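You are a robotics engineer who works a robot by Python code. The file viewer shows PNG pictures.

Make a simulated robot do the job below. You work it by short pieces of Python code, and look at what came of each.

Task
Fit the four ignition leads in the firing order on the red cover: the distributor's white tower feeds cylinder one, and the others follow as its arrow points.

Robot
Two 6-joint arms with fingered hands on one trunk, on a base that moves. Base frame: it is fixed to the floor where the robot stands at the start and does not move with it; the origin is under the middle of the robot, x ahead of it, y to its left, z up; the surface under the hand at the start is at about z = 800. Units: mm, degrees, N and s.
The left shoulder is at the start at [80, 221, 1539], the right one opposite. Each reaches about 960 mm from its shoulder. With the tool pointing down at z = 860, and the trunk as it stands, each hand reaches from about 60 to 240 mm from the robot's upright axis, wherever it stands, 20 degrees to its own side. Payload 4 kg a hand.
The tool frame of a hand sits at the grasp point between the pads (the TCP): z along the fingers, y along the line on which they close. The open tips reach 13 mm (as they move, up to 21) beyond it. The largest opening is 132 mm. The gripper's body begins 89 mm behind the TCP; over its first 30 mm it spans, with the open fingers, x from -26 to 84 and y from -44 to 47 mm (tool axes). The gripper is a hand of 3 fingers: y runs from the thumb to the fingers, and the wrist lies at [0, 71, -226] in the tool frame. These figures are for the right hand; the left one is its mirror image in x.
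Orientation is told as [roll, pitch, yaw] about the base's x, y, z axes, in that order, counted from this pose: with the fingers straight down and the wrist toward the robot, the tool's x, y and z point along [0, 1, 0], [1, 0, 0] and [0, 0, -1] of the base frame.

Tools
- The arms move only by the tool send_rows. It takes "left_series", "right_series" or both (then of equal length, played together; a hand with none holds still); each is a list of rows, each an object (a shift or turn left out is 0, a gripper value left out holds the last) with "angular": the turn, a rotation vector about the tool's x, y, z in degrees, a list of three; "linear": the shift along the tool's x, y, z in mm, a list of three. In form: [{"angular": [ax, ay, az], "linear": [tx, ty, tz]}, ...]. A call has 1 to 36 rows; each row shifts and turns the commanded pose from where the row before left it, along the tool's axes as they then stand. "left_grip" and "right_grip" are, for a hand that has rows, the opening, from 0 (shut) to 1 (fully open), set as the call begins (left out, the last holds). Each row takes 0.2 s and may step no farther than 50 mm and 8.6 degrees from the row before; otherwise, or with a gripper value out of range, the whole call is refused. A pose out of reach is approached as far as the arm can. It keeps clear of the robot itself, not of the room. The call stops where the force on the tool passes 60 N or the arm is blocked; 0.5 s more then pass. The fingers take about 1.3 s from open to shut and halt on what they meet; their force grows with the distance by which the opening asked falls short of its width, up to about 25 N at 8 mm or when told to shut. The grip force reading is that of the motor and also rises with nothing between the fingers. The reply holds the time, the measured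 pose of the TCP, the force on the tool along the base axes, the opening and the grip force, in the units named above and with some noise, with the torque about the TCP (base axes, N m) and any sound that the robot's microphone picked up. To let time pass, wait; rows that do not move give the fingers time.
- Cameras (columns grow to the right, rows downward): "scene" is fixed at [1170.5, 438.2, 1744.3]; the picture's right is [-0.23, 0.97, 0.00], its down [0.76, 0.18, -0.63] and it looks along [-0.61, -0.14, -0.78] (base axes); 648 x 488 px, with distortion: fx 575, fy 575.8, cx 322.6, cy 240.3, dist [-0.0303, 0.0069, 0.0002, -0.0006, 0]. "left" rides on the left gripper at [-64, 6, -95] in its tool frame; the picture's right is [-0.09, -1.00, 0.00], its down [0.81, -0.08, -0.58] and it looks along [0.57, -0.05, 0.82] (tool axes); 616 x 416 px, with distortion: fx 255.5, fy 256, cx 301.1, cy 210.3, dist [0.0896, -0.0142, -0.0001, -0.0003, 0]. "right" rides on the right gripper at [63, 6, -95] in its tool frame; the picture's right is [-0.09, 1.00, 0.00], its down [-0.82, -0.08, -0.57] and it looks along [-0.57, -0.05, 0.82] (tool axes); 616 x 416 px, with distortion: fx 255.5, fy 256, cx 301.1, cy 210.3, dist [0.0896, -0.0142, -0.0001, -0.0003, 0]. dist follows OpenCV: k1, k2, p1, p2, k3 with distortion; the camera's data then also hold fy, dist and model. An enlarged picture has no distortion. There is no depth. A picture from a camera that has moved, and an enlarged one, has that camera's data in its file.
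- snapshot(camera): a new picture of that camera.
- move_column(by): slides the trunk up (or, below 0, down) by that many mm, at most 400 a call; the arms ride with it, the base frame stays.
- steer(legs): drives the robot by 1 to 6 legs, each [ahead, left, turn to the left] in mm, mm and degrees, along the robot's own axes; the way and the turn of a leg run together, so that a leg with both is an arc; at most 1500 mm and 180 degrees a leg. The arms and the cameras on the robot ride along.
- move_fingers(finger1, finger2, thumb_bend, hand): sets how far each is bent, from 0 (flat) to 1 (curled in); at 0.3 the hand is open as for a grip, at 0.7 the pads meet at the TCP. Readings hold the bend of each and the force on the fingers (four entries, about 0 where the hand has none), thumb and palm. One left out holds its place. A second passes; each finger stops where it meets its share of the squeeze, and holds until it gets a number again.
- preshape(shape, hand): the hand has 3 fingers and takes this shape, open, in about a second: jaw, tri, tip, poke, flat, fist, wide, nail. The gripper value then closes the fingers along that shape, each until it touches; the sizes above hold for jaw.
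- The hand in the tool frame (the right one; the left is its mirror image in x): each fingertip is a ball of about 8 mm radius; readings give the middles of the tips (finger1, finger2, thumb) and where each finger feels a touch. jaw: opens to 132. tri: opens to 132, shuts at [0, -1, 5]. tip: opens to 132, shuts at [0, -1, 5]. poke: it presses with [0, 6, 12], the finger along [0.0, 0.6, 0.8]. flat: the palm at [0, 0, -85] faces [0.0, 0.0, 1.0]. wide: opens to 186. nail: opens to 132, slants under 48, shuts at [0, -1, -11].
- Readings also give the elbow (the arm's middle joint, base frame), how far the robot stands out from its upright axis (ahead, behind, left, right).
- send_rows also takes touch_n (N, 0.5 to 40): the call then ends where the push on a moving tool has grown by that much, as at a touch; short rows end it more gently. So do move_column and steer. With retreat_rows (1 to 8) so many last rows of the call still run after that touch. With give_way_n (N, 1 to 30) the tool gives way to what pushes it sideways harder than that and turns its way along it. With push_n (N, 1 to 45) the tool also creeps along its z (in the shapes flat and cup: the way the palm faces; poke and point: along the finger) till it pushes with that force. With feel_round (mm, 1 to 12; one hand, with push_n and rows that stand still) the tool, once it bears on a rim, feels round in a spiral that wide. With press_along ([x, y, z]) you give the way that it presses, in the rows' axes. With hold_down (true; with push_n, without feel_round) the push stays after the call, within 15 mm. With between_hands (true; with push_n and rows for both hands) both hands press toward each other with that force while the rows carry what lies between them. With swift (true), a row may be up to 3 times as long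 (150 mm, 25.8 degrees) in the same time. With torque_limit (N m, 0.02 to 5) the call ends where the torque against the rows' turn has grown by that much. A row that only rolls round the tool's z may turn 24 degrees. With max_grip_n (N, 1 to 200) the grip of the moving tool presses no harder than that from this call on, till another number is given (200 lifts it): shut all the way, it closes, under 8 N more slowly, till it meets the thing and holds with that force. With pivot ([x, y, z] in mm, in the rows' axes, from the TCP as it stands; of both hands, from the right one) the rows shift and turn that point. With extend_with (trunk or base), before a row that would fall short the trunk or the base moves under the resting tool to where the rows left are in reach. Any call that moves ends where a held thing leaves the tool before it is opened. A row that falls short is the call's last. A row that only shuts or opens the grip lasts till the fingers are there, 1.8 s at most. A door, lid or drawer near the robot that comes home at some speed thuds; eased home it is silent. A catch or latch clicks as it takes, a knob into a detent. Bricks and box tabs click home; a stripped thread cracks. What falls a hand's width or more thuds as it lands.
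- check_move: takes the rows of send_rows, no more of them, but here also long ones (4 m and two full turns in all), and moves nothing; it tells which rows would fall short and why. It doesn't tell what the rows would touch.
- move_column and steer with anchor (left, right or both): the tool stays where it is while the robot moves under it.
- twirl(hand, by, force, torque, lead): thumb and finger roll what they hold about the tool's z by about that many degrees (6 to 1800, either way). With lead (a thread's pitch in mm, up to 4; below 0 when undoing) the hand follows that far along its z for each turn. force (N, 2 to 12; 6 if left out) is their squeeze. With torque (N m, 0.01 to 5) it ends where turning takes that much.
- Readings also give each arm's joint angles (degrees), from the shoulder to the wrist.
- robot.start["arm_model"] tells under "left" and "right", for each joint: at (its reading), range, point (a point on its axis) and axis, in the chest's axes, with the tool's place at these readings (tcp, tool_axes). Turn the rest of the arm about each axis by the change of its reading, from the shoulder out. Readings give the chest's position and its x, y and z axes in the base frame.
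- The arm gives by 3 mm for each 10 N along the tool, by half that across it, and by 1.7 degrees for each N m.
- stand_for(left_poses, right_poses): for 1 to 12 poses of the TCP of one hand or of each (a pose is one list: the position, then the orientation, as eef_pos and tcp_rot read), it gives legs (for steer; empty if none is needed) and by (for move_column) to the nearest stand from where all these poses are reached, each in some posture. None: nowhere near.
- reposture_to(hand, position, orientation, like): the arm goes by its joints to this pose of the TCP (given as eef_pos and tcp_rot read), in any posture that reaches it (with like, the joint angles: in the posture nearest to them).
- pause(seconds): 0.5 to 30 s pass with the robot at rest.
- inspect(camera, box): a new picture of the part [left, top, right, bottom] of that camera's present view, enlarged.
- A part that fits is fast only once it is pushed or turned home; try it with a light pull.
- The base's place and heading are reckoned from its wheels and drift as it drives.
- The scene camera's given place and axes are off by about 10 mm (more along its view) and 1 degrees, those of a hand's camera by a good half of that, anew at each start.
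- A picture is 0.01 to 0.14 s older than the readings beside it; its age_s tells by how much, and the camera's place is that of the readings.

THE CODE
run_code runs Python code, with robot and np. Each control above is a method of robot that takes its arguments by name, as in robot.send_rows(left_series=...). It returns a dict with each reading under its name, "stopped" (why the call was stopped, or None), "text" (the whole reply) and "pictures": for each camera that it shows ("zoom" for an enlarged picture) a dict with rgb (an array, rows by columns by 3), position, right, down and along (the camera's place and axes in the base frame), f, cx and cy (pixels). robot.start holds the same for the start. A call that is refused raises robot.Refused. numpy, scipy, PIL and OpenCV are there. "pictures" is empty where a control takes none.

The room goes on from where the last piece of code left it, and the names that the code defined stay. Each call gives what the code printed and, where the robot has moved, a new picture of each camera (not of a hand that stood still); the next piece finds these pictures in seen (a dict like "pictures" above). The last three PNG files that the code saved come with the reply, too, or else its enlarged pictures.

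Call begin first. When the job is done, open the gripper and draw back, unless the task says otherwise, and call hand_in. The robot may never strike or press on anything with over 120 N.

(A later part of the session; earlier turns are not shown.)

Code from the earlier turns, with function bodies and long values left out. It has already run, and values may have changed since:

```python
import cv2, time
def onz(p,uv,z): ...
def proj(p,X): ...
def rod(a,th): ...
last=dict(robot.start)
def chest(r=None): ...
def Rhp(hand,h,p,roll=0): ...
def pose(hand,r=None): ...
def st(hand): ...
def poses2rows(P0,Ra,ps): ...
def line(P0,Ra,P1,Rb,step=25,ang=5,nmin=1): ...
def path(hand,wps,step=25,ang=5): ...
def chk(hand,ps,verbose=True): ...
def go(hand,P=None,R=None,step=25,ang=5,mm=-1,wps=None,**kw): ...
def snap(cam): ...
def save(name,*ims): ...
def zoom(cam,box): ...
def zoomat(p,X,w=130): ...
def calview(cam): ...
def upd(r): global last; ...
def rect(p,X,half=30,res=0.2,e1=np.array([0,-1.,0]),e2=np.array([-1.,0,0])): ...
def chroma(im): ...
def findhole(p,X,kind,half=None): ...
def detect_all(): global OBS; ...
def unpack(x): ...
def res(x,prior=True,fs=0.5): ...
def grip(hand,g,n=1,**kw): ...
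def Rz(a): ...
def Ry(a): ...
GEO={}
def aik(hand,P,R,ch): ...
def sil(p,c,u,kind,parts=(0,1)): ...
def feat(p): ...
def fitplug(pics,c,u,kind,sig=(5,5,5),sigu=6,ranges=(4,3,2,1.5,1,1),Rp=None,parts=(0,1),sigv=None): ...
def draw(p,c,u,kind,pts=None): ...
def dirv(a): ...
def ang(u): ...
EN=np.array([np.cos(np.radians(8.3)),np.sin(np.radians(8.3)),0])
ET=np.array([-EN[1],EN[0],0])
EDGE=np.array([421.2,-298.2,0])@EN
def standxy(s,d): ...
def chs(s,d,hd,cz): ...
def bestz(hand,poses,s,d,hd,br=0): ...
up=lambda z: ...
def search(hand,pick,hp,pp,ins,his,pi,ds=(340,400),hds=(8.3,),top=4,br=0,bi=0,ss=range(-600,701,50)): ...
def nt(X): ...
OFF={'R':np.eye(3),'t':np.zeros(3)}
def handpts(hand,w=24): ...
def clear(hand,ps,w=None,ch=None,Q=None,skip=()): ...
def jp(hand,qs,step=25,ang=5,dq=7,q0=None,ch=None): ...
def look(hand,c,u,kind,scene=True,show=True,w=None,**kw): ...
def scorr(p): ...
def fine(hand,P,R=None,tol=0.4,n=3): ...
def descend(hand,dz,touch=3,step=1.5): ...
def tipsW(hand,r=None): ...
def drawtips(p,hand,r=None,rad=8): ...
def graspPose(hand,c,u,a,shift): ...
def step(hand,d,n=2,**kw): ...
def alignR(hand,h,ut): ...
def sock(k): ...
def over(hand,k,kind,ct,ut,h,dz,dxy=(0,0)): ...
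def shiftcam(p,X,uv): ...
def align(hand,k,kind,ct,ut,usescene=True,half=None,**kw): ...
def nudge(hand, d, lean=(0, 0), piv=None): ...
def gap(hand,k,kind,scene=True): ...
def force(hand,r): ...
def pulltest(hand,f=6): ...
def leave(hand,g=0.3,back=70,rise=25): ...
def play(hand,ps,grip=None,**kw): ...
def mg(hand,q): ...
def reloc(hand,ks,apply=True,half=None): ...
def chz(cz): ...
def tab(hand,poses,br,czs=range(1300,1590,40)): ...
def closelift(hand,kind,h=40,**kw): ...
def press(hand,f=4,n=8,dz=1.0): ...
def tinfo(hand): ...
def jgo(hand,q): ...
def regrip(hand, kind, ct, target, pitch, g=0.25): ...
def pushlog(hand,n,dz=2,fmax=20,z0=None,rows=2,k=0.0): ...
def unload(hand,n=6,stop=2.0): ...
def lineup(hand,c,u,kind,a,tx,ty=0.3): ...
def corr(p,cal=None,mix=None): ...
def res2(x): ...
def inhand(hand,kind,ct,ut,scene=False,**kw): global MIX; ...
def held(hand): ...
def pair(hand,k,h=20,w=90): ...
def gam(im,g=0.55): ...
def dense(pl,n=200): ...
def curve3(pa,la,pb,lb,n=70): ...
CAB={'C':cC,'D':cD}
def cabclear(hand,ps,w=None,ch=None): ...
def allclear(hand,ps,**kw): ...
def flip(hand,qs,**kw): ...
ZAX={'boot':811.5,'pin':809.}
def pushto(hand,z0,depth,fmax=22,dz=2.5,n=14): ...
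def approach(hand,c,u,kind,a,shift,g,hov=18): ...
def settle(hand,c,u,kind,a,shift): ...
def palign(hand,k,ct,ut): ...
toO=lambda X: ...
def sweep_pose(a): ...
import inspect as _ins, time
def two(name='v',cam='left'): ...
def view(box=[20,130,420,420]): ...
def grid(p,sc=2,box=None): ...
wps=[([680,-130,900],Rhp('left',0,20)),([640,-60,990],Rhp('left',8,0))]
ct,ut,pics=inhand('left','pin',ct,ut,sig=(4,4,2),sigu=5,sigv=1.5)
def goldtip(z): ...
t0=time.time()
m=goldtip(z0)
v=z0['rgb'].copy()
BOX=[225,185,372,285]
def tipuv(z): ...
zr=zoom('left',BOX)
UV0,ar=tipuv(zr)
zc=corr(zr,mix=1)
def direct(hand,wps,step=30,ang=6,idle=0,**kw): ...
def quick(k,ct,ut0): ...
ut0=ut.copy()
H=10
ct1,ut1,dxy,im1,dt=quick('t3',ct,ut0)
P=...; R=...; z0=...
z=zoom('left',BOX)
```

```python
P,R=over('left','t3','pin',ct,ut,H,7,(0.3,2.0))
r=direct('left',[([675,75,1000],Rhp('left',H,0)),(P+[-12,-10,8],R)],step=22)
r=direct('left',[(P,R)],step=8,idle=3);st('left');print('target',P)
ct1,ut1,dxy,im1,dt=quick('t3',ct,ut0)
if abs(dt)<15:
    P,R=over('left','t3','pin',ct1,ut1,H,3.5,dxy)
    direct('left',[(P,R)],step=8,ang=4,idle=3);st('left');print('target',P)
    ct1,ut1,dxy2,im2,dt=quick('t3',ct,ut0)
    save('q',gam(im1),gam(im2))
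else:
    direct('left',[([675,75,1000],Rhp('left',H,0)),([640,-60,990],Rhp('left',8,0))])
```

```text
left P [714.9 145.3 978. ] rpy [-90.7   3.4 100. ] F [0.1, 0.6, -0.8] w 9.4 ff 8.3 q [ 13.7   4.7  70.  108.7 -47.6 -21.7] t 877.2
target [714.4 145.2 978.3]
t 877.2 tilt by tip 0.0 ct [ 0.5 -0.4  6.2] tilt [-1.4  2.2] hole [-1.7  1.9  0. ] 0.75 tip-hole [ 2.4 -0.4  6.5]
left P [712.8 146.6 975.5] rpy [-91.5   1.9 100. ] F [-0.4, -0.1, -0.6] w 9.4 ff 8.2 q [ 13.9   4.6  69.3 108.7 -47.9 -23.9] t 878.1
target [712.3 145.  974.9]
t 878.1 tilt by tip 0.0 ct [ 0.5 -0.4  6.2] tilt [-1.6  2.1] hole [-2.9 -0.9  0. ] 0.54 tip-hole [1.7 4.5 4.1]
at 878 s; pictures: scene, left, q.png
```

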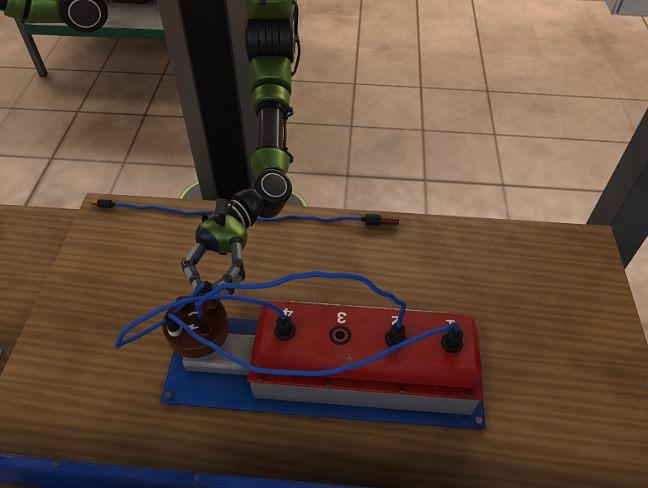

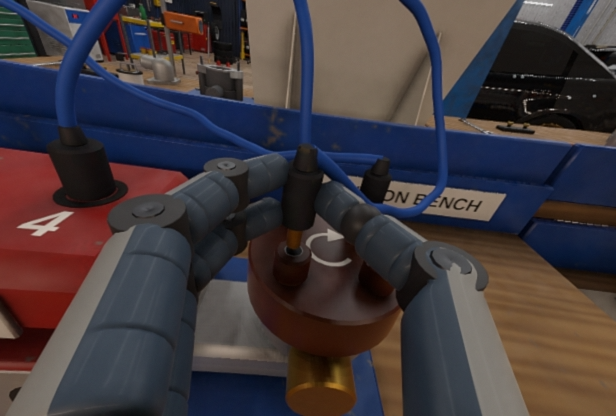

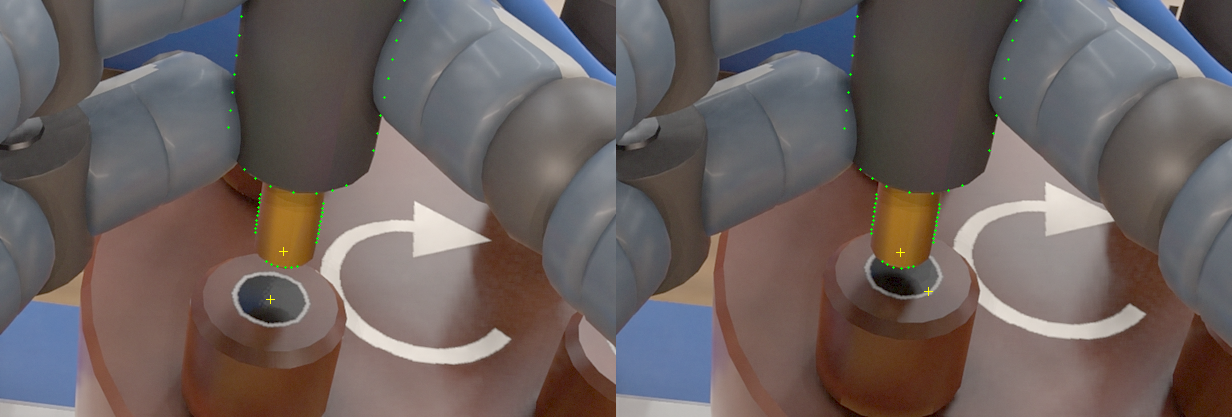

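```python
ct,ut=ct1,ut1
za,zb,off,lean=palign('left','t3',ct,ut)
```

```text
hole score 0.52 [-3.3 -1.7  0. ]
hand only [-0.6  2.6  3.3] [-0.7  0. ]
both [2.  2.3 2.3] [ 2.8 -0.5]
at 878 s; pictures: align.png
```

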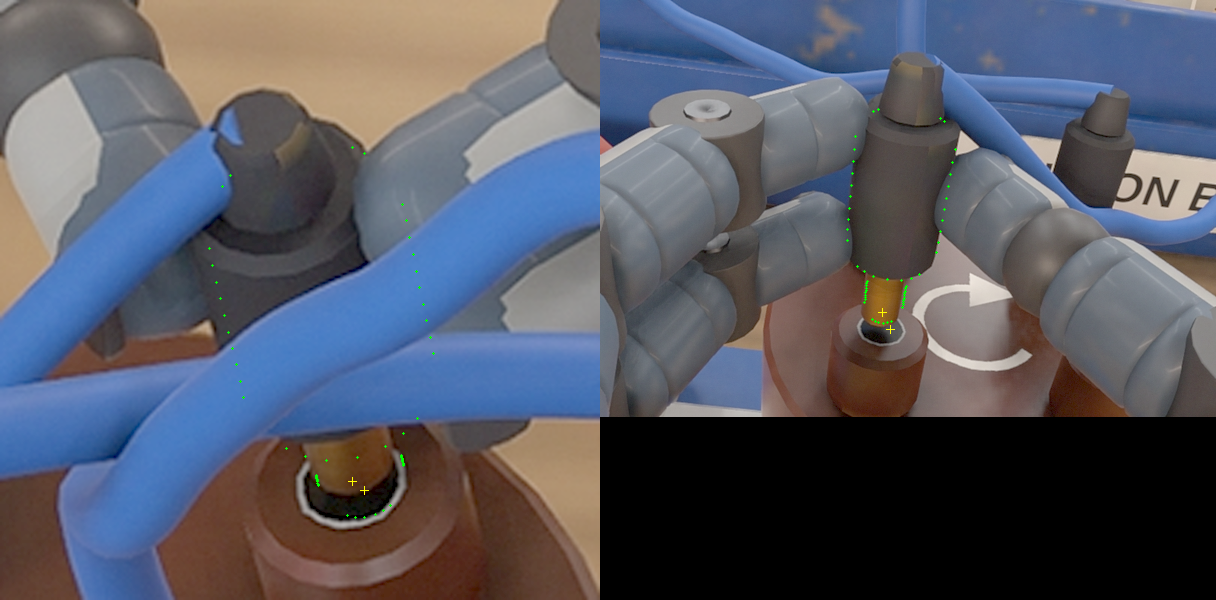

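```python
z0=pose('left')[0][2]-3.4
pushto('left',z0,7,fmax=7,dz=1.5)
z=zoom('left',BOX);save('q',gam(z['rgb']))
```

```text
-1.0 [712.6 144.7] [-0.3  0.2 -0.9] [4.9 4.6 9.4] 9.4
0.5 [712.5 145.1] [-0.  -0.  -0.7] [4.8 4.6 9.5] 9.4
1.7 [712.2 144.9] [-0.4 -0.2 -0.4] [4.8 4.6 9.4] 9.4
2.4 [712.2 144.2] [ 0.1  0.5 -0.4] [4.8 4.4 9.5] 9.4
3.9 [713.1 145.1] [ 0.1 -0.   0.8] [5.1 4.6 9.4] 9.0
4.7 [712.9 145.7] [-0.3 -0.7  2.3] [4.8 4.4 9.8] 9.0
5.4 [713.  145.5] [-0.2  0.4  3.5] [5.  4.5 9.7] 9.0
5.9 [712.8 145.3] [-0.3  0.3  4.8] [4.9 4.6 9.8] 9.0
8.8 [713.8 145.7] [-0.6 -0.4  4.3] [5.  4.4 9.8] 9.0
at 885 s; pictures: scene, left, q.png
```

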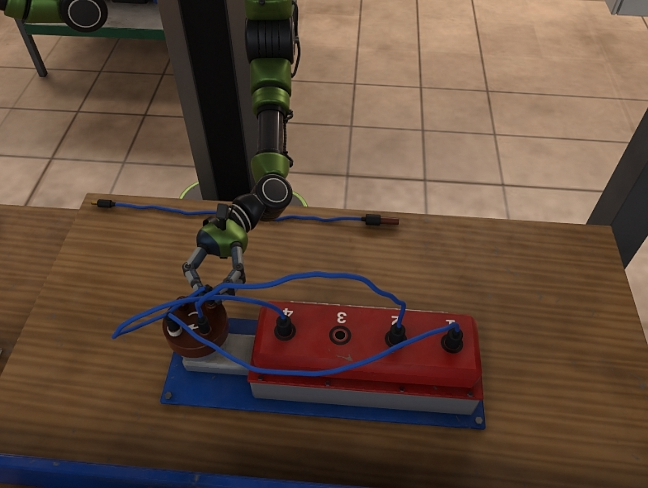

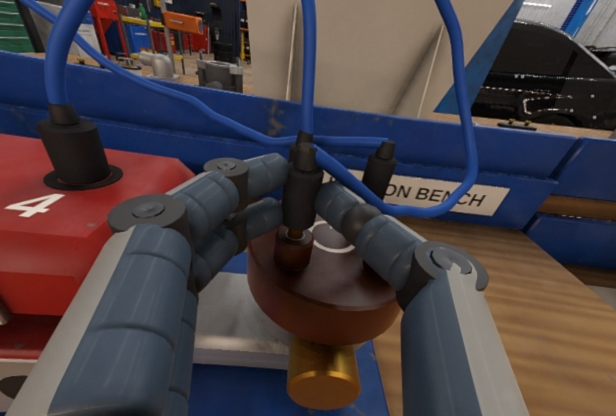

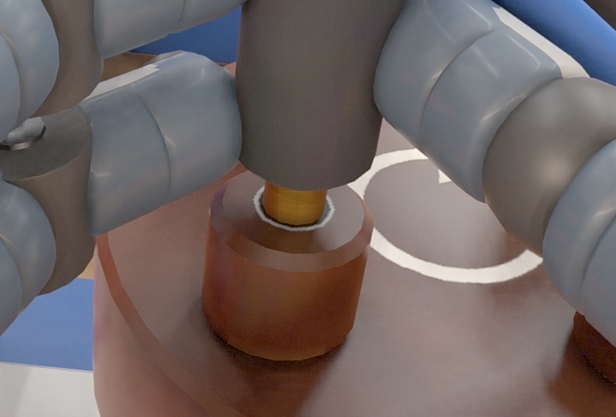

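```python
grip('left',0,2,max_grip_n=16);print(last['left_finger forces'])
r=pushlog('left',14,1.5,17.5,z0)
z=zoom('left',BOX);save('q',gam(z['rgb']))
```

```text
[8.7, 8.4, 0.0, 0.0, 17.5, 0.0]
9.1 [713.9 146.1] [-0.3 -0.6  3.5] [ 8.8  8.3 17.7] 9.1
10.1 [713.9 145.5] [-1.4 -1.2  6.1] [ 8.7  8.7 18.1] 9.1
10.5 [713.9 145.4] [-1.  -1.   7.7] [ 8.7  8.8 18.1] 9.1
12.2 [713.2 144.9] [-1.9 -0.1 10. ] [ 8.7  9.4 17.6] 9.6
12.8 [714.8 145.8] [-2.1  0.2 12.7] [ 8.7  9.3 18.1] 9.6
13.0 [714.5 145.9] [-2.2 -0.5 14.1] [ 8.6  9.2 18. ] 9.6
14.2 [713.  145.7] [-1.9 -0.4 15.9] [ 8.7  9.  18.2] 9.6
  >> heard: snap
16.3 [713.  145.7] [-2.8 -1.  13. ] [ 8.8  9.8 18.4] 9.6
17.4 [713.4 145.5] [-1.9 -1.  14.5] [ 8.8 10.1 17.8] 9.6
17.4 [713.8 144.5] [-2.4 -0.5 16.8] [ 7.8 11.2 16.6] 9.3
17.5 [713.8 144.4] [-2.4 -0.7 18.5] [ 8.8 11.7 17.3] 9.5
at 893 s; pictures: scene, left, q.png
```

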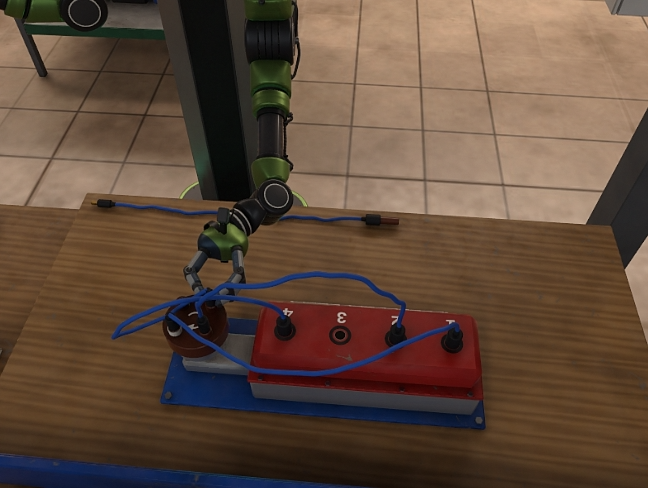

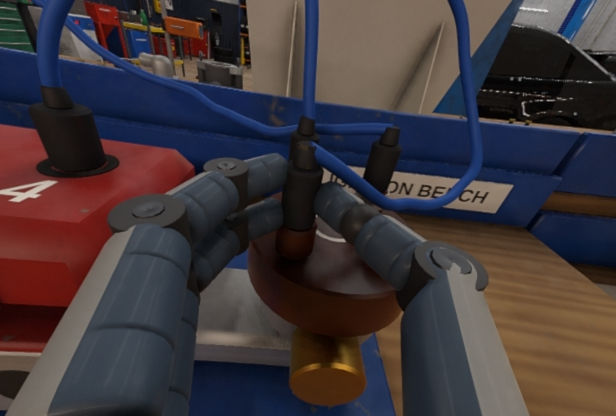

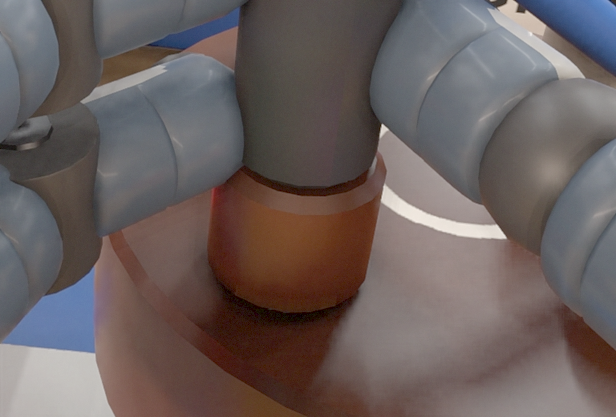

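```python
unload('left');grip('left',0.2,2);st('left')
P,R=pose('left');b=-dirv(10)
go('left',wps=[(P+b*10+up(4),R),(P+b*40+up(10),R),(P+b*110+up(40),Rhp('left',10,0))],step=8);st('left')
ps=scorr(snap('scene'));pl=corr(snap('left'))
save('g1',grid(ps));save('g2',grid(pl))
```

```text
unloaded [ 0.4 -1.4 -1.1] [712.6, 145.6, 955.4]
left P [712.9 145.1 956. ] rpy [-91.5   2.  100. ] F [0.8, 0.6, 0.2] w 25.6 ff 0.1 q [ 13.8   6.   64.3 111.8 -49.1 -28.5] t 897.3
left P [603.6 125.1 997.3] rpy [-90.2   0.2 100. ] F [0.9, 0.1, 0.1] w 25.6 ff 0.2 q [ 15.6 -13.9  93.2 100.5 -47.4 -14.9] t 901.0
at 901 s; pictures: scene, left, g1.png, g2.png
```

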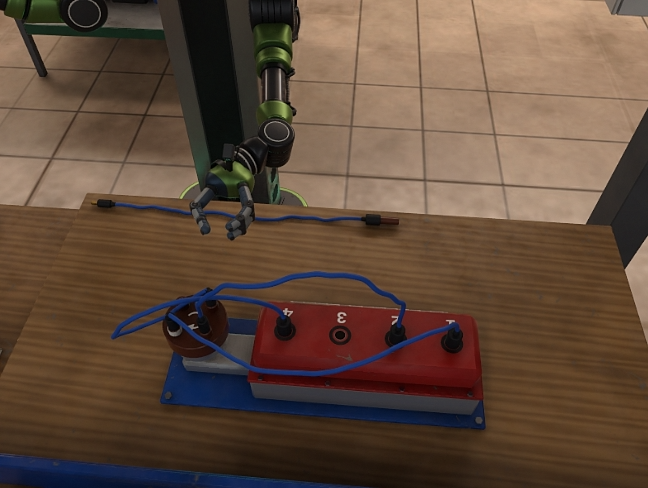

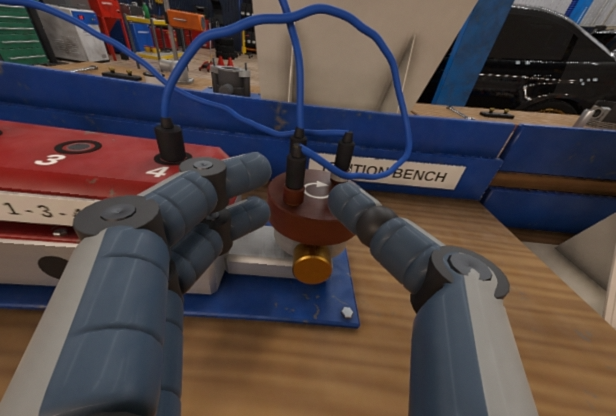

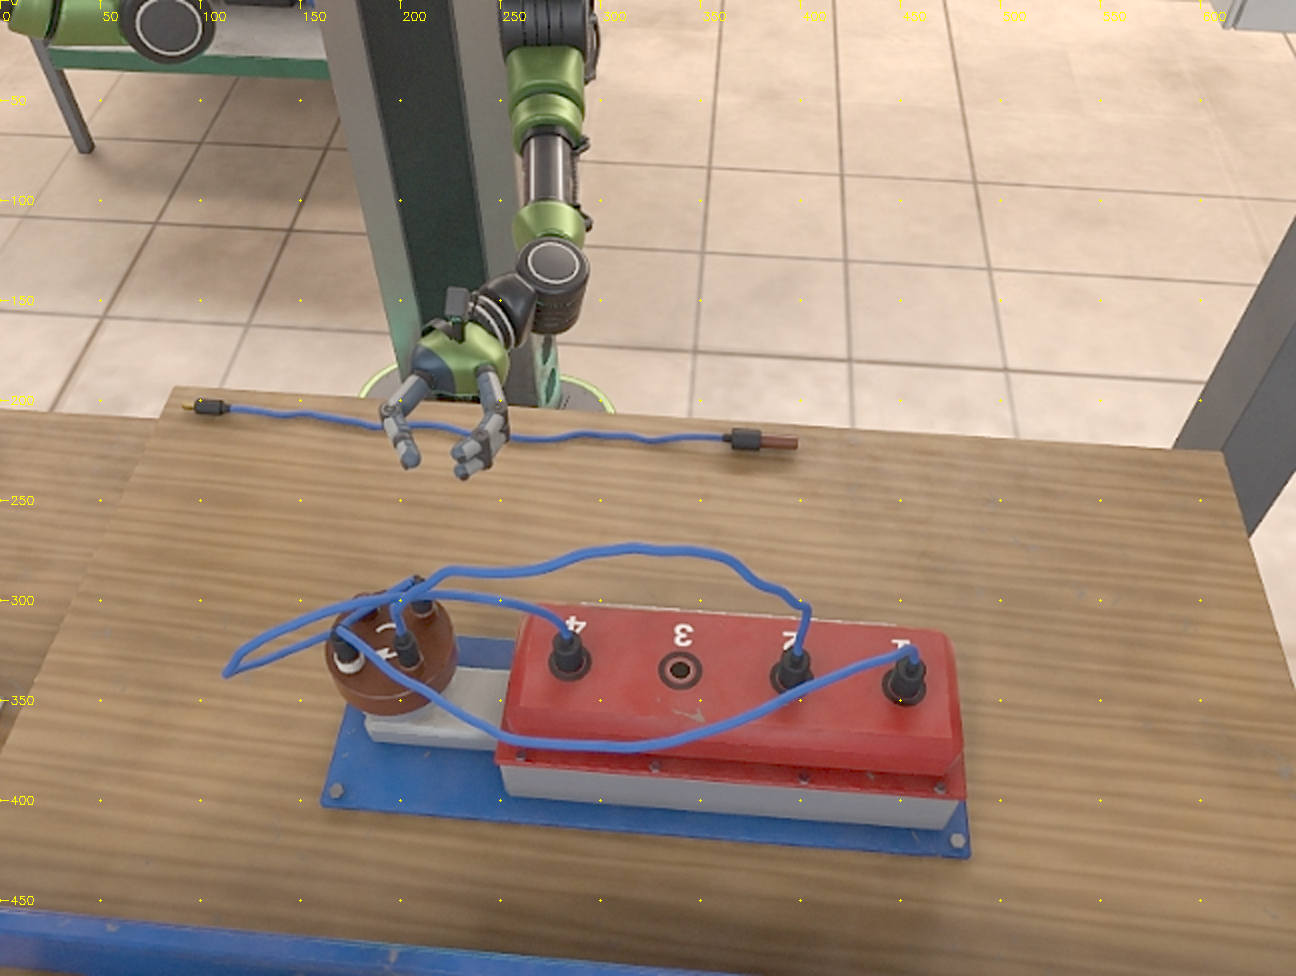

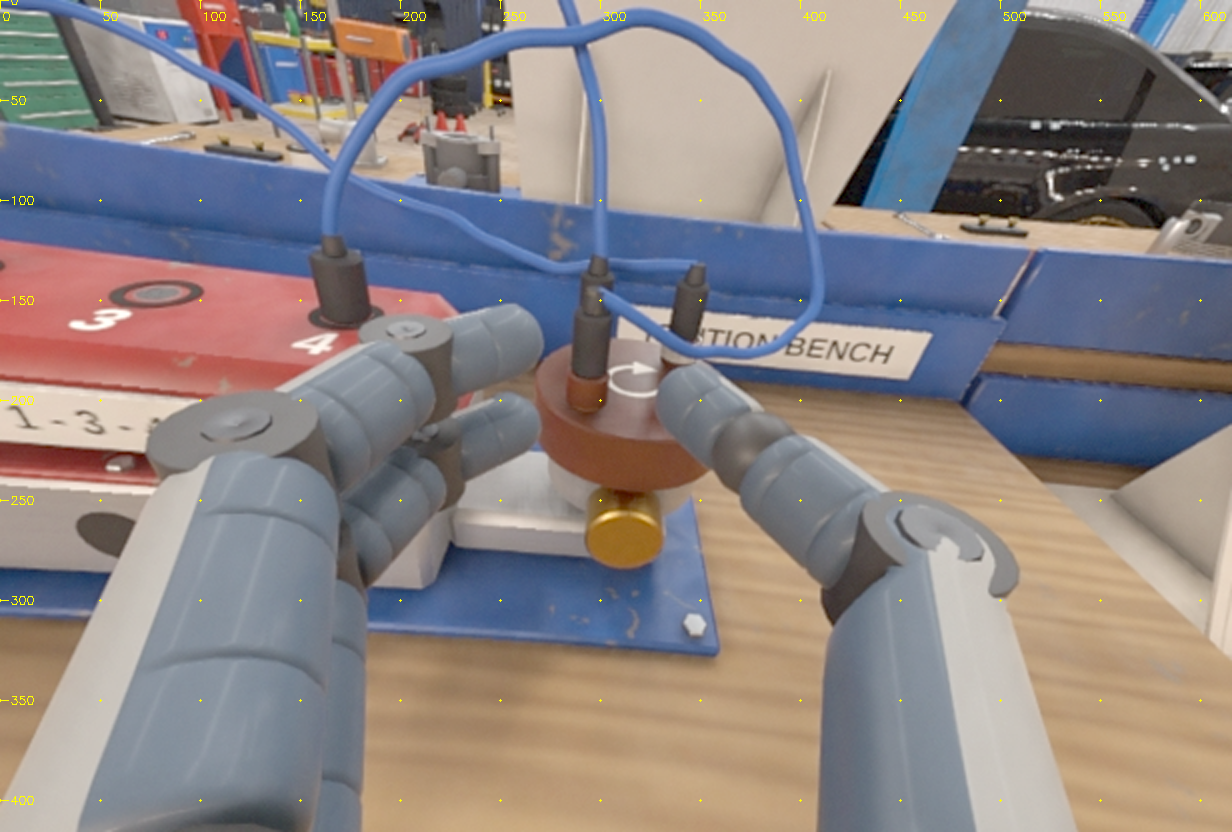

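```python
la=[(285,316),(276,306),(258,300),(235,297),(210,296),(190,298),(165,304),(140,314),(122,326),(113,337),(130,330),(150,323),(168,314),(185,303),(200,294),(208,290)]
lb=[(166,118),(168,90),(182,60),(205,37),(240,23),(288,18),(320,8),(345,17),(375,36),(394,70),(403,110),(407,145),(395,168),(370,177),(345,174),(325,162),(302,146)]
C=curve3(ps,la,pl,lb);print(C[::2]);print(np.linalg.norm(np.diff(C,axis=0),axis=1).sum());print('t2',sock('t2'),'t1',sock('t1'))
CAB['D']=np.array([OFF['R']@x+OFF['t'] for x in C])
go('left',[620,40,1010],Rhp('left',25,12),step=15,grip=0.6)
pl2=corr(snap('left'));z=zoomat(pl2,sock('t2')+up(25),200);z=corr(z)
v=gam(z['rgb']).copy()
for q in proj(z,C): cv2.circle(v,(int(q[0]),int(q[1])),3,(255,255,0),-1)
save('q',v)
```

```text
[[ 738.2  278.2  977.7]
 [ 739.3  268.8 1002.9]
 [ 749.9  259.1 1025.7]
 [ 758.5  238.2 1043.8]
 [ 768.7  214.  1055.9]
 [ 778.4  187.5 1062.5]
 [ 791.7  162.8 1069.6]
 [ 807.6  140.4 1073.6]
 [ 820.3  117.2 1068.3]
 [ 832.8   94.9 1059.6]
 [ 841.7   74.1 1041.6]
 [ 845.5   57.6 1020. ]
 [ 837.7   44.4  996.4]
 [ 830.    34.2  972.9]
 [ 810.7   35.4  953.1]
 [ 790.    48.8  941.5]
 [ 770.1   68.8  940.3]
 [ 752.4   89.7  946.2]
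 [ 739.2  111.6  958.5]
 [ 725.8  131.8  972.2]]
549.8366300684511
t2 [727.8  93.5 941.1] t1 [778.1 101.2 941.1]
at 903 s; pictures: scene, left, q.png
```

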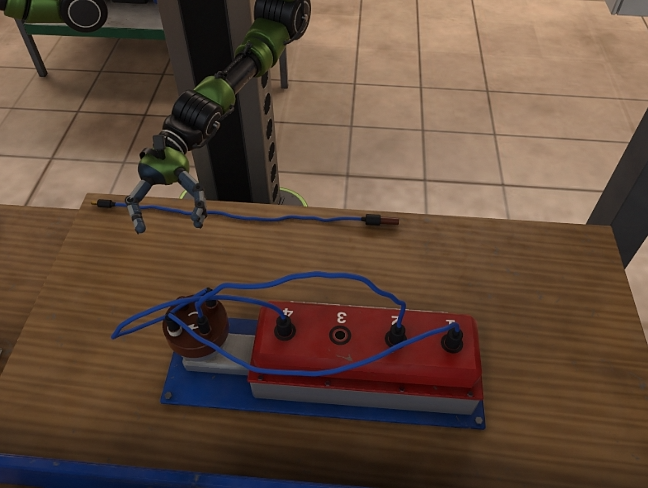

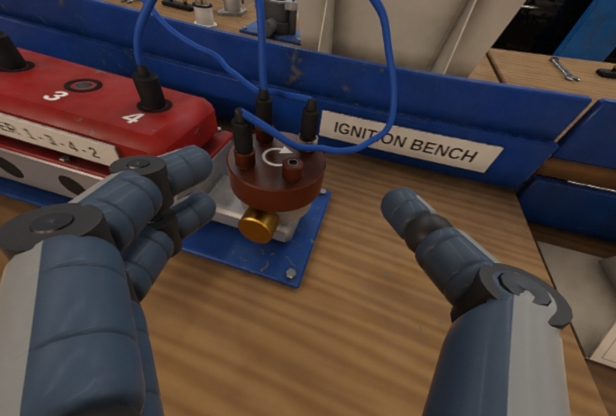

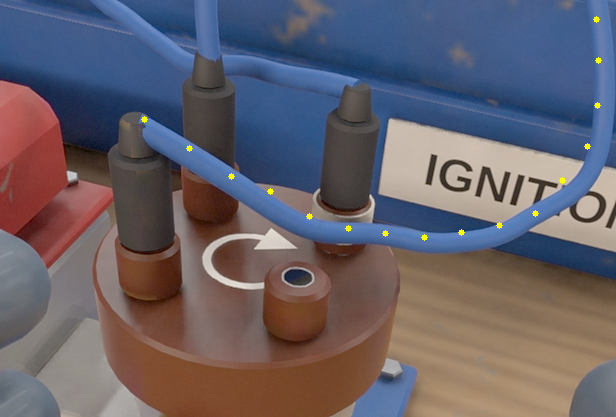

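```python
print({k:v for k,v in last.items() if 'base' in k or 'stand' in k})
s=scorr(snap('scene'))
a=onz(s,(398,221.5),806);b=onz(s,(366,219.5),812);print(a,b)
uA=a-b;uA[2]=0;uA/=np.linalg.norm(uA);cA=b+uA*16;cA[2]=ZAX['boot']
zs=scorr(zoomat(s,cA+uA*15,108));cA,uA=fitplug([zs],cA,uA,'boot',sig=(6,6,1),sigv=1.5);print(cA,ang(uA));save('look',draw(zs,cA,uA,'boot'))
hA=ang(uA)[0]-180
res=[]
for s_ in range(-100,400,25):
  for d in (340,370,400,440,480,520):
    for hd in (0,-10,-20):
      for cz in (1460,1500,1540,1580):
        ch=chs(s_,d,hd,cz);ms=[]
        for z in (815,880):
            q=aik('left',[cA[0],cA[1],z],Rhp('left',hA,94),ch);ms.append(mg('left',q[0]) if q else -99)
        res.append((round(min(ms),1),s_,d,hd,cz,np.round(ms).tolist()))
res.sort(reverse=True)
for hd in (0,-10,-20):
    print([r for r in res if r[3]==hd][:8])
```

```text
{'stands out': [633.0, 290.0, 307.0, 679.0]}
[352.6 415.  806. ] [368.4 346.9 812. ]
[364.5 361.1 811.3] (np.float64(98.24497561084786), np.float64(-0.19175005246839846))
[(np.float64(6.5), 375, 340, 0, 1580, [18.0, 6.0]), (np.float64(5.3), 350, 370, 0, 1580, [14.0, 5.0]), (np.float64(4.7), 325, 400, 0, 1580, [7.0, 5.0]), (np.float64(4.5), 350, 340, 0, 1580, [18.0, 5.0]), (np.float64(4.0), -75, 440, 0, 1580, [7.0, 4.0]), (np.float64(3.4), 325, 370, 0, 1580, [18.0, 3.0]), (np.float64(3.4), -100, 400, 0, 1580, [18.0, 3.0]), (np.float64(3.1), 375, 370, 0, 1580, [3.0, 7.0])]
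[(np.float64(5.3), 375, 400, -10, 1580, [15.0, 5.0]), (np.float64(5.1), -100, 440, -10, 1580, [15.0, 5.0]), (np.float64(4.7), 375, 370, -10, 1580, [18.0, 5.0]), (np.float64(4.7), 375, 340, -10, 1580, [17.0, 5.0]), (np.float64(4.2), -100, 340, -10, 1580, [16.0, 4.0]), (np.float64(3.9), -100, 400, -10, 1580, [17.0, 4.0]), (np.float64(3.8), -100, 370, -10, 1580, [16.0, 4.0]), (np.float64(3.5), 350, 400, -10, 1580, [18.0, 3.0])]
[(np.float64(6.9), -100, 340, -20, 1580, [18.0, 7.0]), (np.float64(6.1), -100, 440, -20, 1580, [20.0, 6.0]), (np.float64(6.0), -100, 370, -20, 1580, [18.0, 6.0]), (np.float64(5.8), -75, 480, -20, 1580, [9.0, 6.0]), (np.float64(5.7), -100, 400, -20, 1580, [18.0, 6.0]), (np.float64(5.3), -75, 340, -20, 1580, [16.0, 5.0]), (np.float64(4.4), -75, 370, -20, 1580, [16.0, 4.0]), (np.float64(4.3), -75, 440, -20, 1580, [18.0, 4.0])]
at 903 s; pictures: look.png
```

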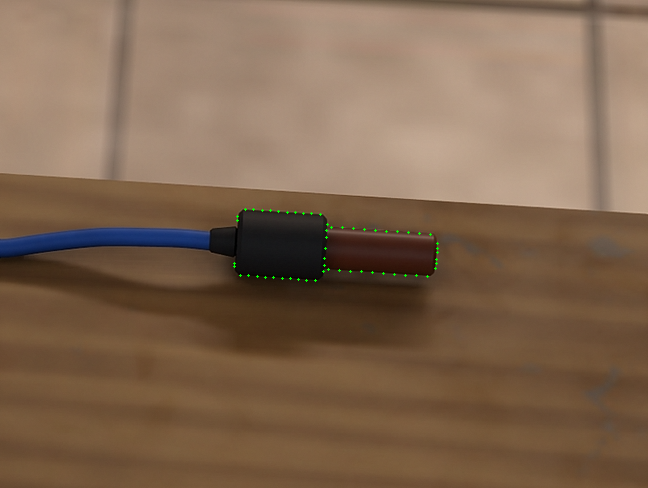

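```python
c0,C0=chest();print(c0,EN,ET,EDGE,(c0[:2]@ET[:2]),EDGE-c0[:2]@EN[:2])
print(GEO['left']['L'])
tab('left',[([cA[0],cA[1],815],hA,92),([cA[0],cA[1],850],hA,92),([cA[0],cA[1],890],hA,80),([cA[0]+20,cA[1],930],hA+20,60),([725,360,1010],0,0),([725,360,950],0,0)],0,[1500,1540,1580])
for s_,d,hd in((-100,370,1),(-120,400,1),(-100,370,-12),(-60,400,-20),(300,370,1),(360,350,1)):
    print(s_,d,hd)
    for cz in (1540,1580):
        ch=chs(s_,d,hd,cz);o=[]
        for P,h,p in [([cA[0],cA[1],815],hA,92),([cA[0],cA[1],850],hA,92),([cA[0],cA[1],890],hA,80)]:
            q=aik('left',P,Rhp('left',h,p),ch);o.append('%s(%d)'%(q[0].round().astype(int).tolist(),mg('left',q[0])) if q else '-')
        print('  ',cz,*o)
```

```text
[  28.8 -144.3 1470.2] [1.  0.1 0. ] [-0.1  1.   0. ] 373.74124321735974 -146.94602995148034 366.0735002966139
[[-107.  107.]
 [ -66.  124.]
 [   2.  147.]
 [-164.  164.]
 [-115.  115.]
 [-172.  172.]]
1500 [40, 11, 68, -23, -112, -34](2) [40, 10, 76, -24, -118, -37](-3) [45, 14, 77, -21, -127, -48](-12) [54, 21, 69, 5, -138, -36](-23) - -
1540 [40, 14, 57, -22, -105, -31](10) [40, 12, 67, -23, -111, -34](3) [45, 15, 69, -19, -120, -45](-5) [54, 22, 60, 4, -131, -37](-15) - -
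1580 [40, 19, 41, -21, -95, -27](19) [40, 15, 55, -22, -104, -30](11) [45, 17, 59, -18, -113, -42](2) [54, 25, 49, 4, -122, -37](-7) - -
-100 370 1
   1540 [34, 10, 63, -19, -108, -26](6) [34, 8, 72, -20, -115, -29](0) [39, 10, 75, -16, -123, -40](-8)
   1580 [34, 14, 49, -19, -99, -23](15) [34, 10, 61, -19, -107, -26](7) [39, 12, 66, -15, -116, -38](-1)
-120 400 1
   1540 [35, 17, 53, -19, -105, -26](9) [35, 14, 63, -20, -112, -28](2) [40, 16, 66, -16, -121, -39](-6)
   1580 [35, 23, 36, -19, -95, -22](15) [35, 17, 51, -19, -104, -25](10) [40, 19, 56, -15, -113, -37](1)
-100 370 -12
   1540 [54, 6, 68, -23, -107, -33](8) [54, 4, 77, -24, -113, -36](2) [59, 7, 79, -21, -122, -48](-7)
   1580 [54, 9, 56, -22, -99, -29](15) [54, 6, 67, -23, -106, -32](9) [59, 8, 70, -19, -115, -45](0)
-60 400 -20
   1540 [59, 5, 69, -22, -108, -30](7) [59, 3, 77, -23, -114, -33](0) [65, 6, 80, -19, -123, -45](-8)
   1580 [59, 9, 57, -21, -100, -27](14) [59, 5, 67, -22, -107, -30](7) [65, 8, 71, -18, -116, -42](-1)
300 370 1
   1540 [-22, 12, 60, 18, -108, 30](7) [-22, 10, 69, 19, -115, 33](0) [-17, 5, 82, 26, -119, 26](-4)
   1580 [-22, 17, 46, 17, -99, 27](16) [-22, 12, 58, 18, -107, 30](8) [-17, 6, 73, 24, -113, 23](2)
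360 350 1
   1540 [-30, 15, 55, 23, -104, 37](10) [-30, 13, 65, 23, -111, 40](4) [-25, 6, 80, 30, -115, 35](0)
   1580 [-30, 21, 39, 22, -94, 33](19) [-30, 16, 54, 22, -103, 37](11) [-25, 8, 71, 29, -109, 31](6)
at 903 s; pictures: none, as the robot has not moved
```

```python
print(CAB.keys())
ch=chz(1580)
for z,p in ((860,96),(880,102),(900,108),(920,112)):
    q=aik('left',[cA[0],cA[1],z],Rhp('left',hA,p),ch);print(z,p,q[0].round() if q else None)
tab('left',[([725,366,1040],h,3) for h in (5,12,20)]+[([725,366,950],h,3) for h in (5,12,20)],0,[1340,1380,1420,1460])
st('left')
```

```text
dict_keys(['C', 'D'])
860 96 [  38.   12.   60.  -24. -105.  -28.]
880 102 [  35.    9.   67.  -28. -108.  -24.]
900 108 [  32.    7.   73.  -31. -110.  -21.]
920 112 [  30.    5.   78.  -34. -113.  -20.]
1340 [40, 22, 81, 85, -77, 16](38) [38, 19, 86, 81, -68, 19](43) [35, 16, 91, 77, -58, 23](39) [40, 23, 66, 88, -76, 1](39) [38, 19, 71, 88, -67, 3](42) [35, 15, 77, 86, -56, 5](39)
1380 [40, 22, 75, 86, -76, 10](38) [38, 18, 80, 84, -68, 12](42) [35, 15, 85, 81, -57, 15](39) [40, 24, 56, 90, -76, -7](36) [38, 20, 63, 91, -67, -5](42) [35, 16, 68, 91, -56, -3](40)
1420 [40, 22, 68, 88, -76, 2](38) [38, 19, 73, 87, -67, 5](42) [35, 15, 78, 85, -56, 7](39) [40, 28, 44, 92, -76, -17](23) [38, 23, 52, 94, -67, -14](31) [35, 18, 58, 96, -56, -13](38)
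1460 [40, 24, 59, 90, -76, -5](38) [38, 20, 65, 90, -67, -3](43) [35, 16, 71, 90, -56, -1](39) - [38, 28, 36, 99, -68, -26](15) [35, 22, 45, 102, -58, -24](25)
left P [ 619.4   41.  1006. ] rpy [-77.7  -0.5 115.1] F [0.3, 0.0, -0.1] w 78.9 ff 0.2 q [-13.9 -13.2 102.9  14.7  -9.6  82.8] t 902.9
at 903 s; pictures: none, as the robot has not moved
```

```python
import linecache
ZB=[225,185,372,285]
def quick(k,ct,ut0,hand='left'):
    z=zoom(hand,ZB);P,R=pose(hand);zc=corr(z,mix=1)
    t=tipuv(z);dt=0 if t is None else (UV0[1]-t[0][1])/2.9
    u1=rod([0,-1,0],np.radians(dt))@ut0
    c,u=fitplug([zc],P+R@ct,R@u1,'pin',sig=(1,1,1),sigu=3,ranges=(1.5,1))
    X=sock(k);Xh,sc,vis=findhole(zc,X,'t',14)
    print('t %.1f tilt by tip %.1f'%(last['time'],dt),'ct',R.T@(c-P),'tilt',np.degrees(np.arcsin((R.T@u)[[2,1]])),'hole',Xh-X,'%.2f'%sc,'tip-hole',c+30*u-Xh)
    return R.T@(c-P),R.T@u,(Xh-X)[:2] if sc>0.75 and np.linalg.norm(Xh-X)<4 else np.array([0.,0.]),draw(zc,c,u,'pin',[Xh,c+30*u]),dt
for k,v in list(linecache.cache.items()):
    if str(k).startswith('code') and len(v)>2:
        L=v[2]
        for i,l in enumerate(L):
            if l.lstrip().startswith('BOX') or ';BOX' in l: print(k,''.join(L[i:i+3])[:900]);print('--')
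```

```text
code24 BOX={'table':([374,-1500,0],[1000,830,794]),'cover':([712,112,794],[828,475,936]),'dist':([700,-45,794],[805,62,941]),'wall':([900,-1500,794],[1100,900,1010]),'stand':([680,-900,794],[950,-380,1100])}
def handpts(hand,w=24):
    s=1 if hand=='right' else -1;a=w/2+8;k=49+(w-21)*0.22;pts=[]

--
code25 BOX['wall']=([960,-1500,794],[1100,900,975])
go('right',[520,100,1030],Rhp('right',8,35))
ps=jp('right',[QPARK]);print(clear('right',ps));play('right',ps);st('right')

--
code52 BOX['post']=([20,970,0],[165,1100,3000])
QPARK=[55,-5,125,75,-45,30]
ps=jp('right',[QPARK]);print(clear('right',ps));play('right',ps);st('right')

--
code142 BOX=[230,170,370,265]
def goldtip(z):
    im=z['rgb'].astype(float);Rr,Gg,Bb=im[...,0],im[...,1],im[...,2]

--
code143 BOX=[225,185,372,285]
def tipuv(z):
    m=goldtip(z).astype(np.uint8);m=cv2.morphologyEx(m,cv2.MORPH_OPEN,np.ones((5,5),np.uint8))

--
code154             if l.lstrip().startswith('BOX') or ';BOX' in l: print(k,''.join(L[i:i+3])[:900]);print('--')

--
at 903 s; pictures: none, as the robot has not moved
```

```python
BOX={'table':([374,-1500,0],[1000,830,794]),'cover':([712,112,794],[828,475,936]),'dist':([700,-45,794],[805,62,941]),'wall':([960,-1500,794],[1100,900,975]),'stand':([680,-900,794],[950,-380,1100]),'post':([20,970,0],[165,1100,3000])}
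import types,dis
mine=set('ps pl r r2 C la lb P R t best h m wps P0 Ra s p a b u c uh G z0 v H ar zr zc uu res ch q z k L l i d hd cz o c0 C0 grid view two direct quick fn g br'.split())
def gl(co):
    out={i.argval for i in dis.get_instructions(co) if i.opname=='LOAD_GLOBAL'}
    for k_ in co.co_consts:
        if isinstance(k_,types.CodeType):out|=gl(k_)
    return out
for n_,f_ in list(globals().items()):
    if isinstance(f_,types.FunctionType) and gl(f_.__code__)&mine: print(n_,gl(f_.__code__)&mine)
upd(robot.move_column(by=1580-chest()[0][2]));print(chest()[0]);st('left')
qh=aik('left',[cA[0],cA[1],865],Rhp('left',hA,97),chest())[0];print(qh.round())
qm=aik('left',[470,300,960],Rhp('left',-25,60),chest())[0];print(qm.round())
ps=jp('left',[qm,qh]);allclear('left',ps);print(np.array([p_[0] for p_ in ps])[::3].round())
```

```text
res2 {'res'}
sweep_pose {'uh'}
[  28.8 -144.3 1579.1]
left P [ 620.2   40.5 1114.5] rpy [-77.6  -0.5 115. ] F [-0.4, -0.6, -0.7] w 78.9 ff 0.1 q [-14.  -13.3 102.8  14.7  -9.4  82.8] t 904.8
[  37.   12.   62.  -25. -106.  -27.]
[  48.   11.   74.   38. -117.   13.]
{'table': (56, 31, 0), 'cover': (82, 9, 0), 'dist': (57, 6, 8), 'D': (64, 5, 8)}
[[ 626.   59. 1099.]
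 [ 633.  118. 1046.]
 [ 623.  175.  998.]
 [ 593.  228.  958.]
 [ 547.  266.  940.]
 [ 494.  291.  949.]
 [ 464.  302.  946.]
 [ 439.  315.  910.]
 [ 414.  328.  886.]
 [ 389.  343.  871.]
 [ 367.  359.  865.]]
at 905 s; pictures: scene, right, left
```

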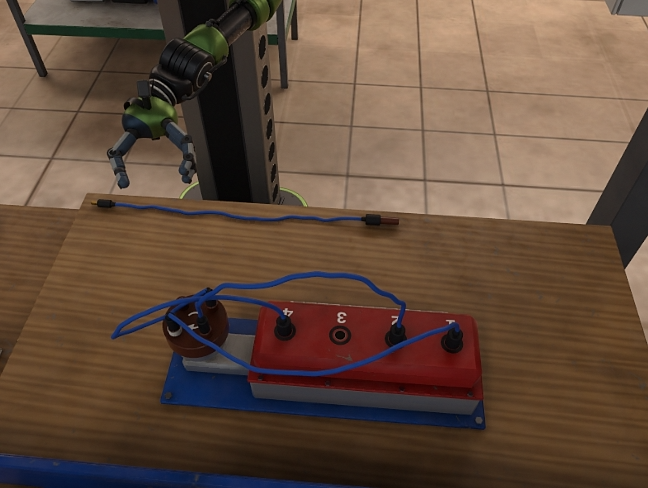

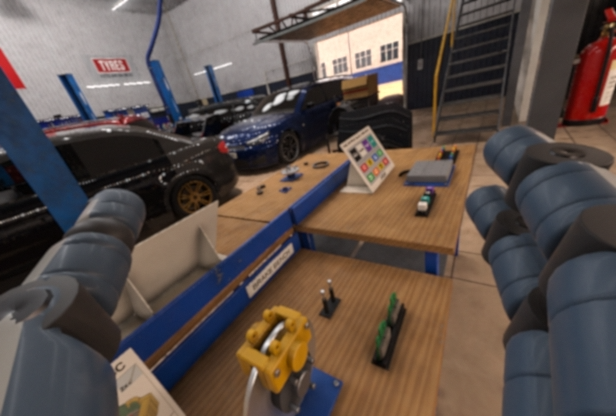

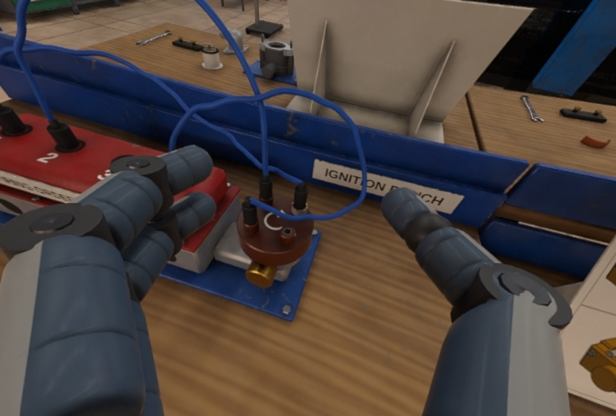

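```python
qm=[15,-8,92,10,-75,45]
ps=jp('left',[qm,qh]);allclear('left',ps);print(np.array([p_[0] for p_ in ps])[::3].round())
cl={**clear('left',ps),**cabclear('left',ps)}
if min(v_[0] for v_ in cl.values())>35:
    play('left',ps,grip=0.29);st('left')
```

```text
{'table': (44, 22, 8), 'dist': (89, 6, 8)}
[[ 621.   53. 1100.]
 [ 614.   94. 1055.]
 [ 595.  135. 1009.]
 [ 561.  176.  965.]
 [ 515.  210.  928.]
 [ 492.  246.  905.]
 [ 478.  281.  888.]
 [ 453.  312.  873.]
 [ 418.  338.  864.]
 [ 374.  357.  864.]]
left P [364.3 360.2 866.1] rpy [ 6.8 -0.2  8.3] F [0.7, -0.3, -0.3] w 39.0 ff 0.1 q [  37.7   10.5   64.3  -24.7 -106.7  -28.1] t 911.1
at 911 s; pictures: scene, left
```

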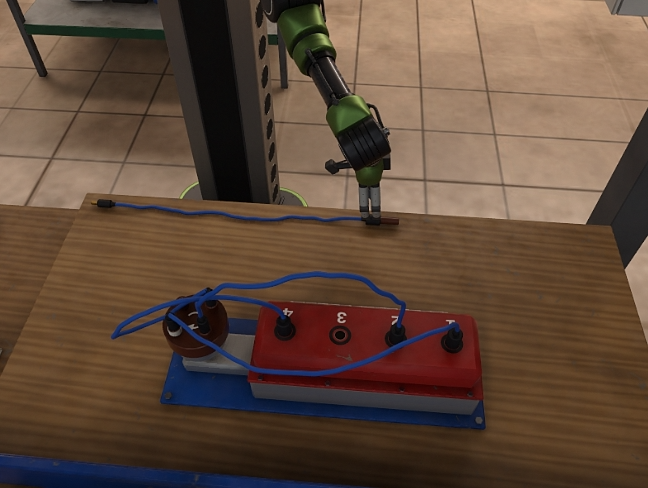

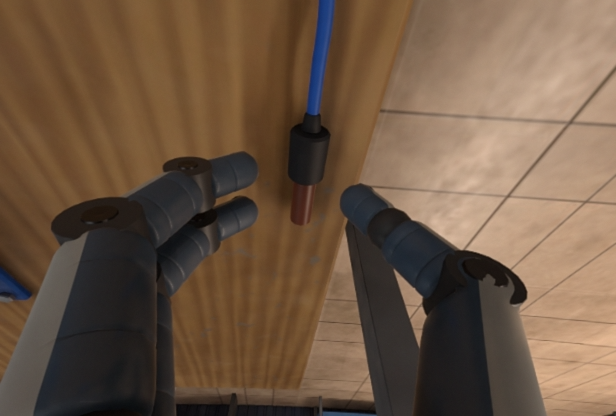

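```python
c,u=approach('left',cA,uA,'boot',4,1.0,0.29);st('left')
p_=corr(snap('left'));print('edge',onz(p_,(365,150),799))
ct,ut,pics=settle('left',c,u,'boot',4,1.0)
```

```text
far [359.7 364.5 810.8] (np.float64(98.71654938743126), np.float64(0.7592586161872151))
near [359.5 364.3 810.3] (np.float64(98.74674468466122), np.float64(1.1985940623104436))
left P [360.  363.6 833.6] rpy [ 4.1 -0.1  8.8] F [-0.2, 0.4, 0.6] w 39.0 ff 0.1 q [  39.7   14.2   53.4  -22.9 -100.6  -27.7] t 912.9
edge [329.4 344.4 799. ]
STOPPED: stopped in row 10 (left hand): the force on the tool changed by as much as was asked; the commanded pose now lies on the row's line, as far along as the tool got
  >> stopped in row 10 (left hand): the force on the tool changed by as much as was asked; the commanded pose now lies on the row's line, as far along as the tool got
left P [359.7 362.7 814.7] rpy [ 4.1 -0.2  8.8] F [0.2, 0.6, 2.0] w 39.1 ff 0.1 q [ 39.7  16.4  46.6 -22.6 -96.4 -25.9] t 916.9
[-0.3  0.2  1.6] [1.9, 0.0, 0.1, 0.0, 0.0, 0.1]
inhand [ 2.1 -0.4  4.6] tilt z,y [2.9 0.1]
at 917 s; pictures: scene, left, far.png, look.png
```

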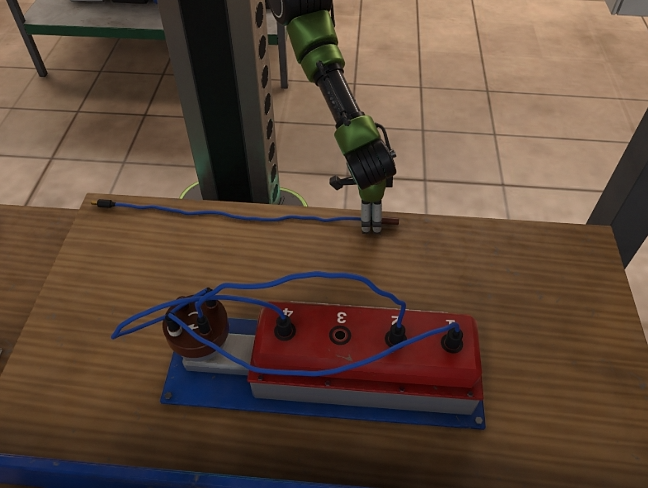

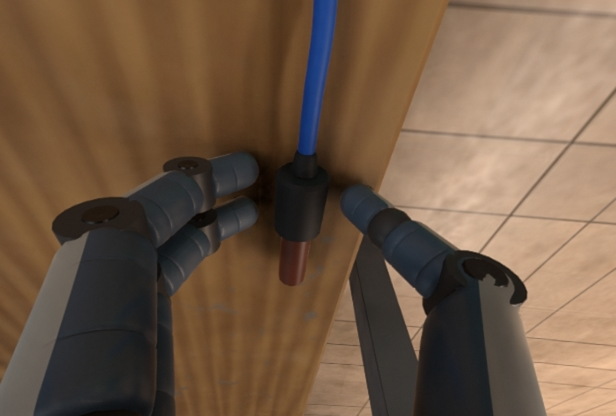

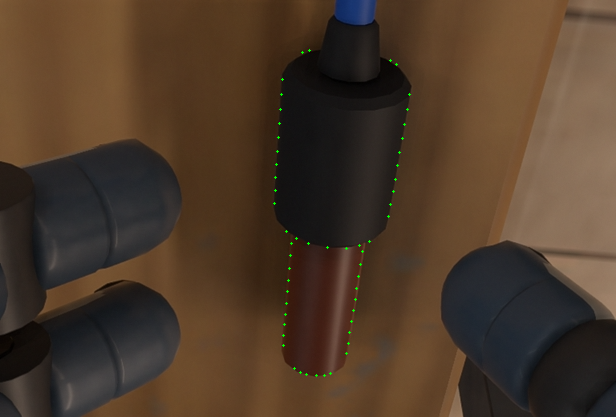

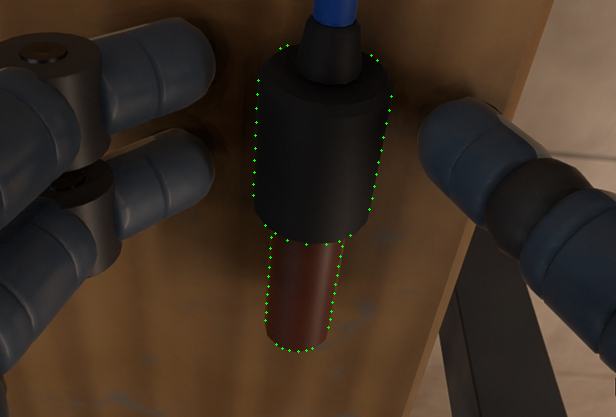

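```python
P,R=pose('left');step('left',R@np.array([1.0,0,0]),1)
press('left',4)
grip('left',0,3,max_grip_n=12);st('left');print(last['left_finger forces'],last['left_fingertips'],last['left_touch'])
P,R=pose('left');go('left',wps=[(P+up(4),R),(P+up(12)+[6,0,0],R)],step=2);st('left');held('left')
print(last['left_finger forces'],last['left_fingertips'],last['left_touch'])
ct,ut,pics=inhand('left','boot',np.array([1,0,4.]),ut,sig=(4,4,2),sigu=5,sigv=1.5)
```

```text
press [-0.7 -0.6  6.8] [361.5, 363.2, 815.1] [6.1, 0.0, 0.0, 0.0, 0.6, 0.0]
left P [363.  363.4 814.5] rpy [ 3.9 -0.2  8.7] F [2.6, 0.5, 6.7] w 20.9 ff 0.1 q [ 39.7  17.1  45.5 -22.5 -96.  -25.9] t 920.7
[6.0, 0.2, 0.0, 0.0, 1.5, 0.1] [[-12.4, 20.0, 4.8], [12.2, 19.8, 5.5], [0.1, -17.3, 3.4]] [[-15.6, 18.7, 13.8], None, [-3.9, -16.8, 11.3]]
left P [366.4 362.7 824.5] rpy [ 3.9 -0.1  8.8] F [0.4, 0.0, -0.1] w 19.4 ff 11.6 q [ 39.1  16.5  48.2 -22.4 -98.3 -26.2] t 922.8
[5.9, 5.4, 0.0, 0.0, 11.3, 0.1] [[-12.3, 17.7, 5.2], [12.0, 17.6, 5.8], [-0.4, -16.3, 3.2]] [[-11.7, 13.0, 4.6], [9.9, 12.3, 4.6], [-0.1, -9.9, 3.7]]
inhand [1.8 1.6 5.5] tilt z,y [ 3.3 -0.1]
at 923 s; pictures: scene, left, look.png
```

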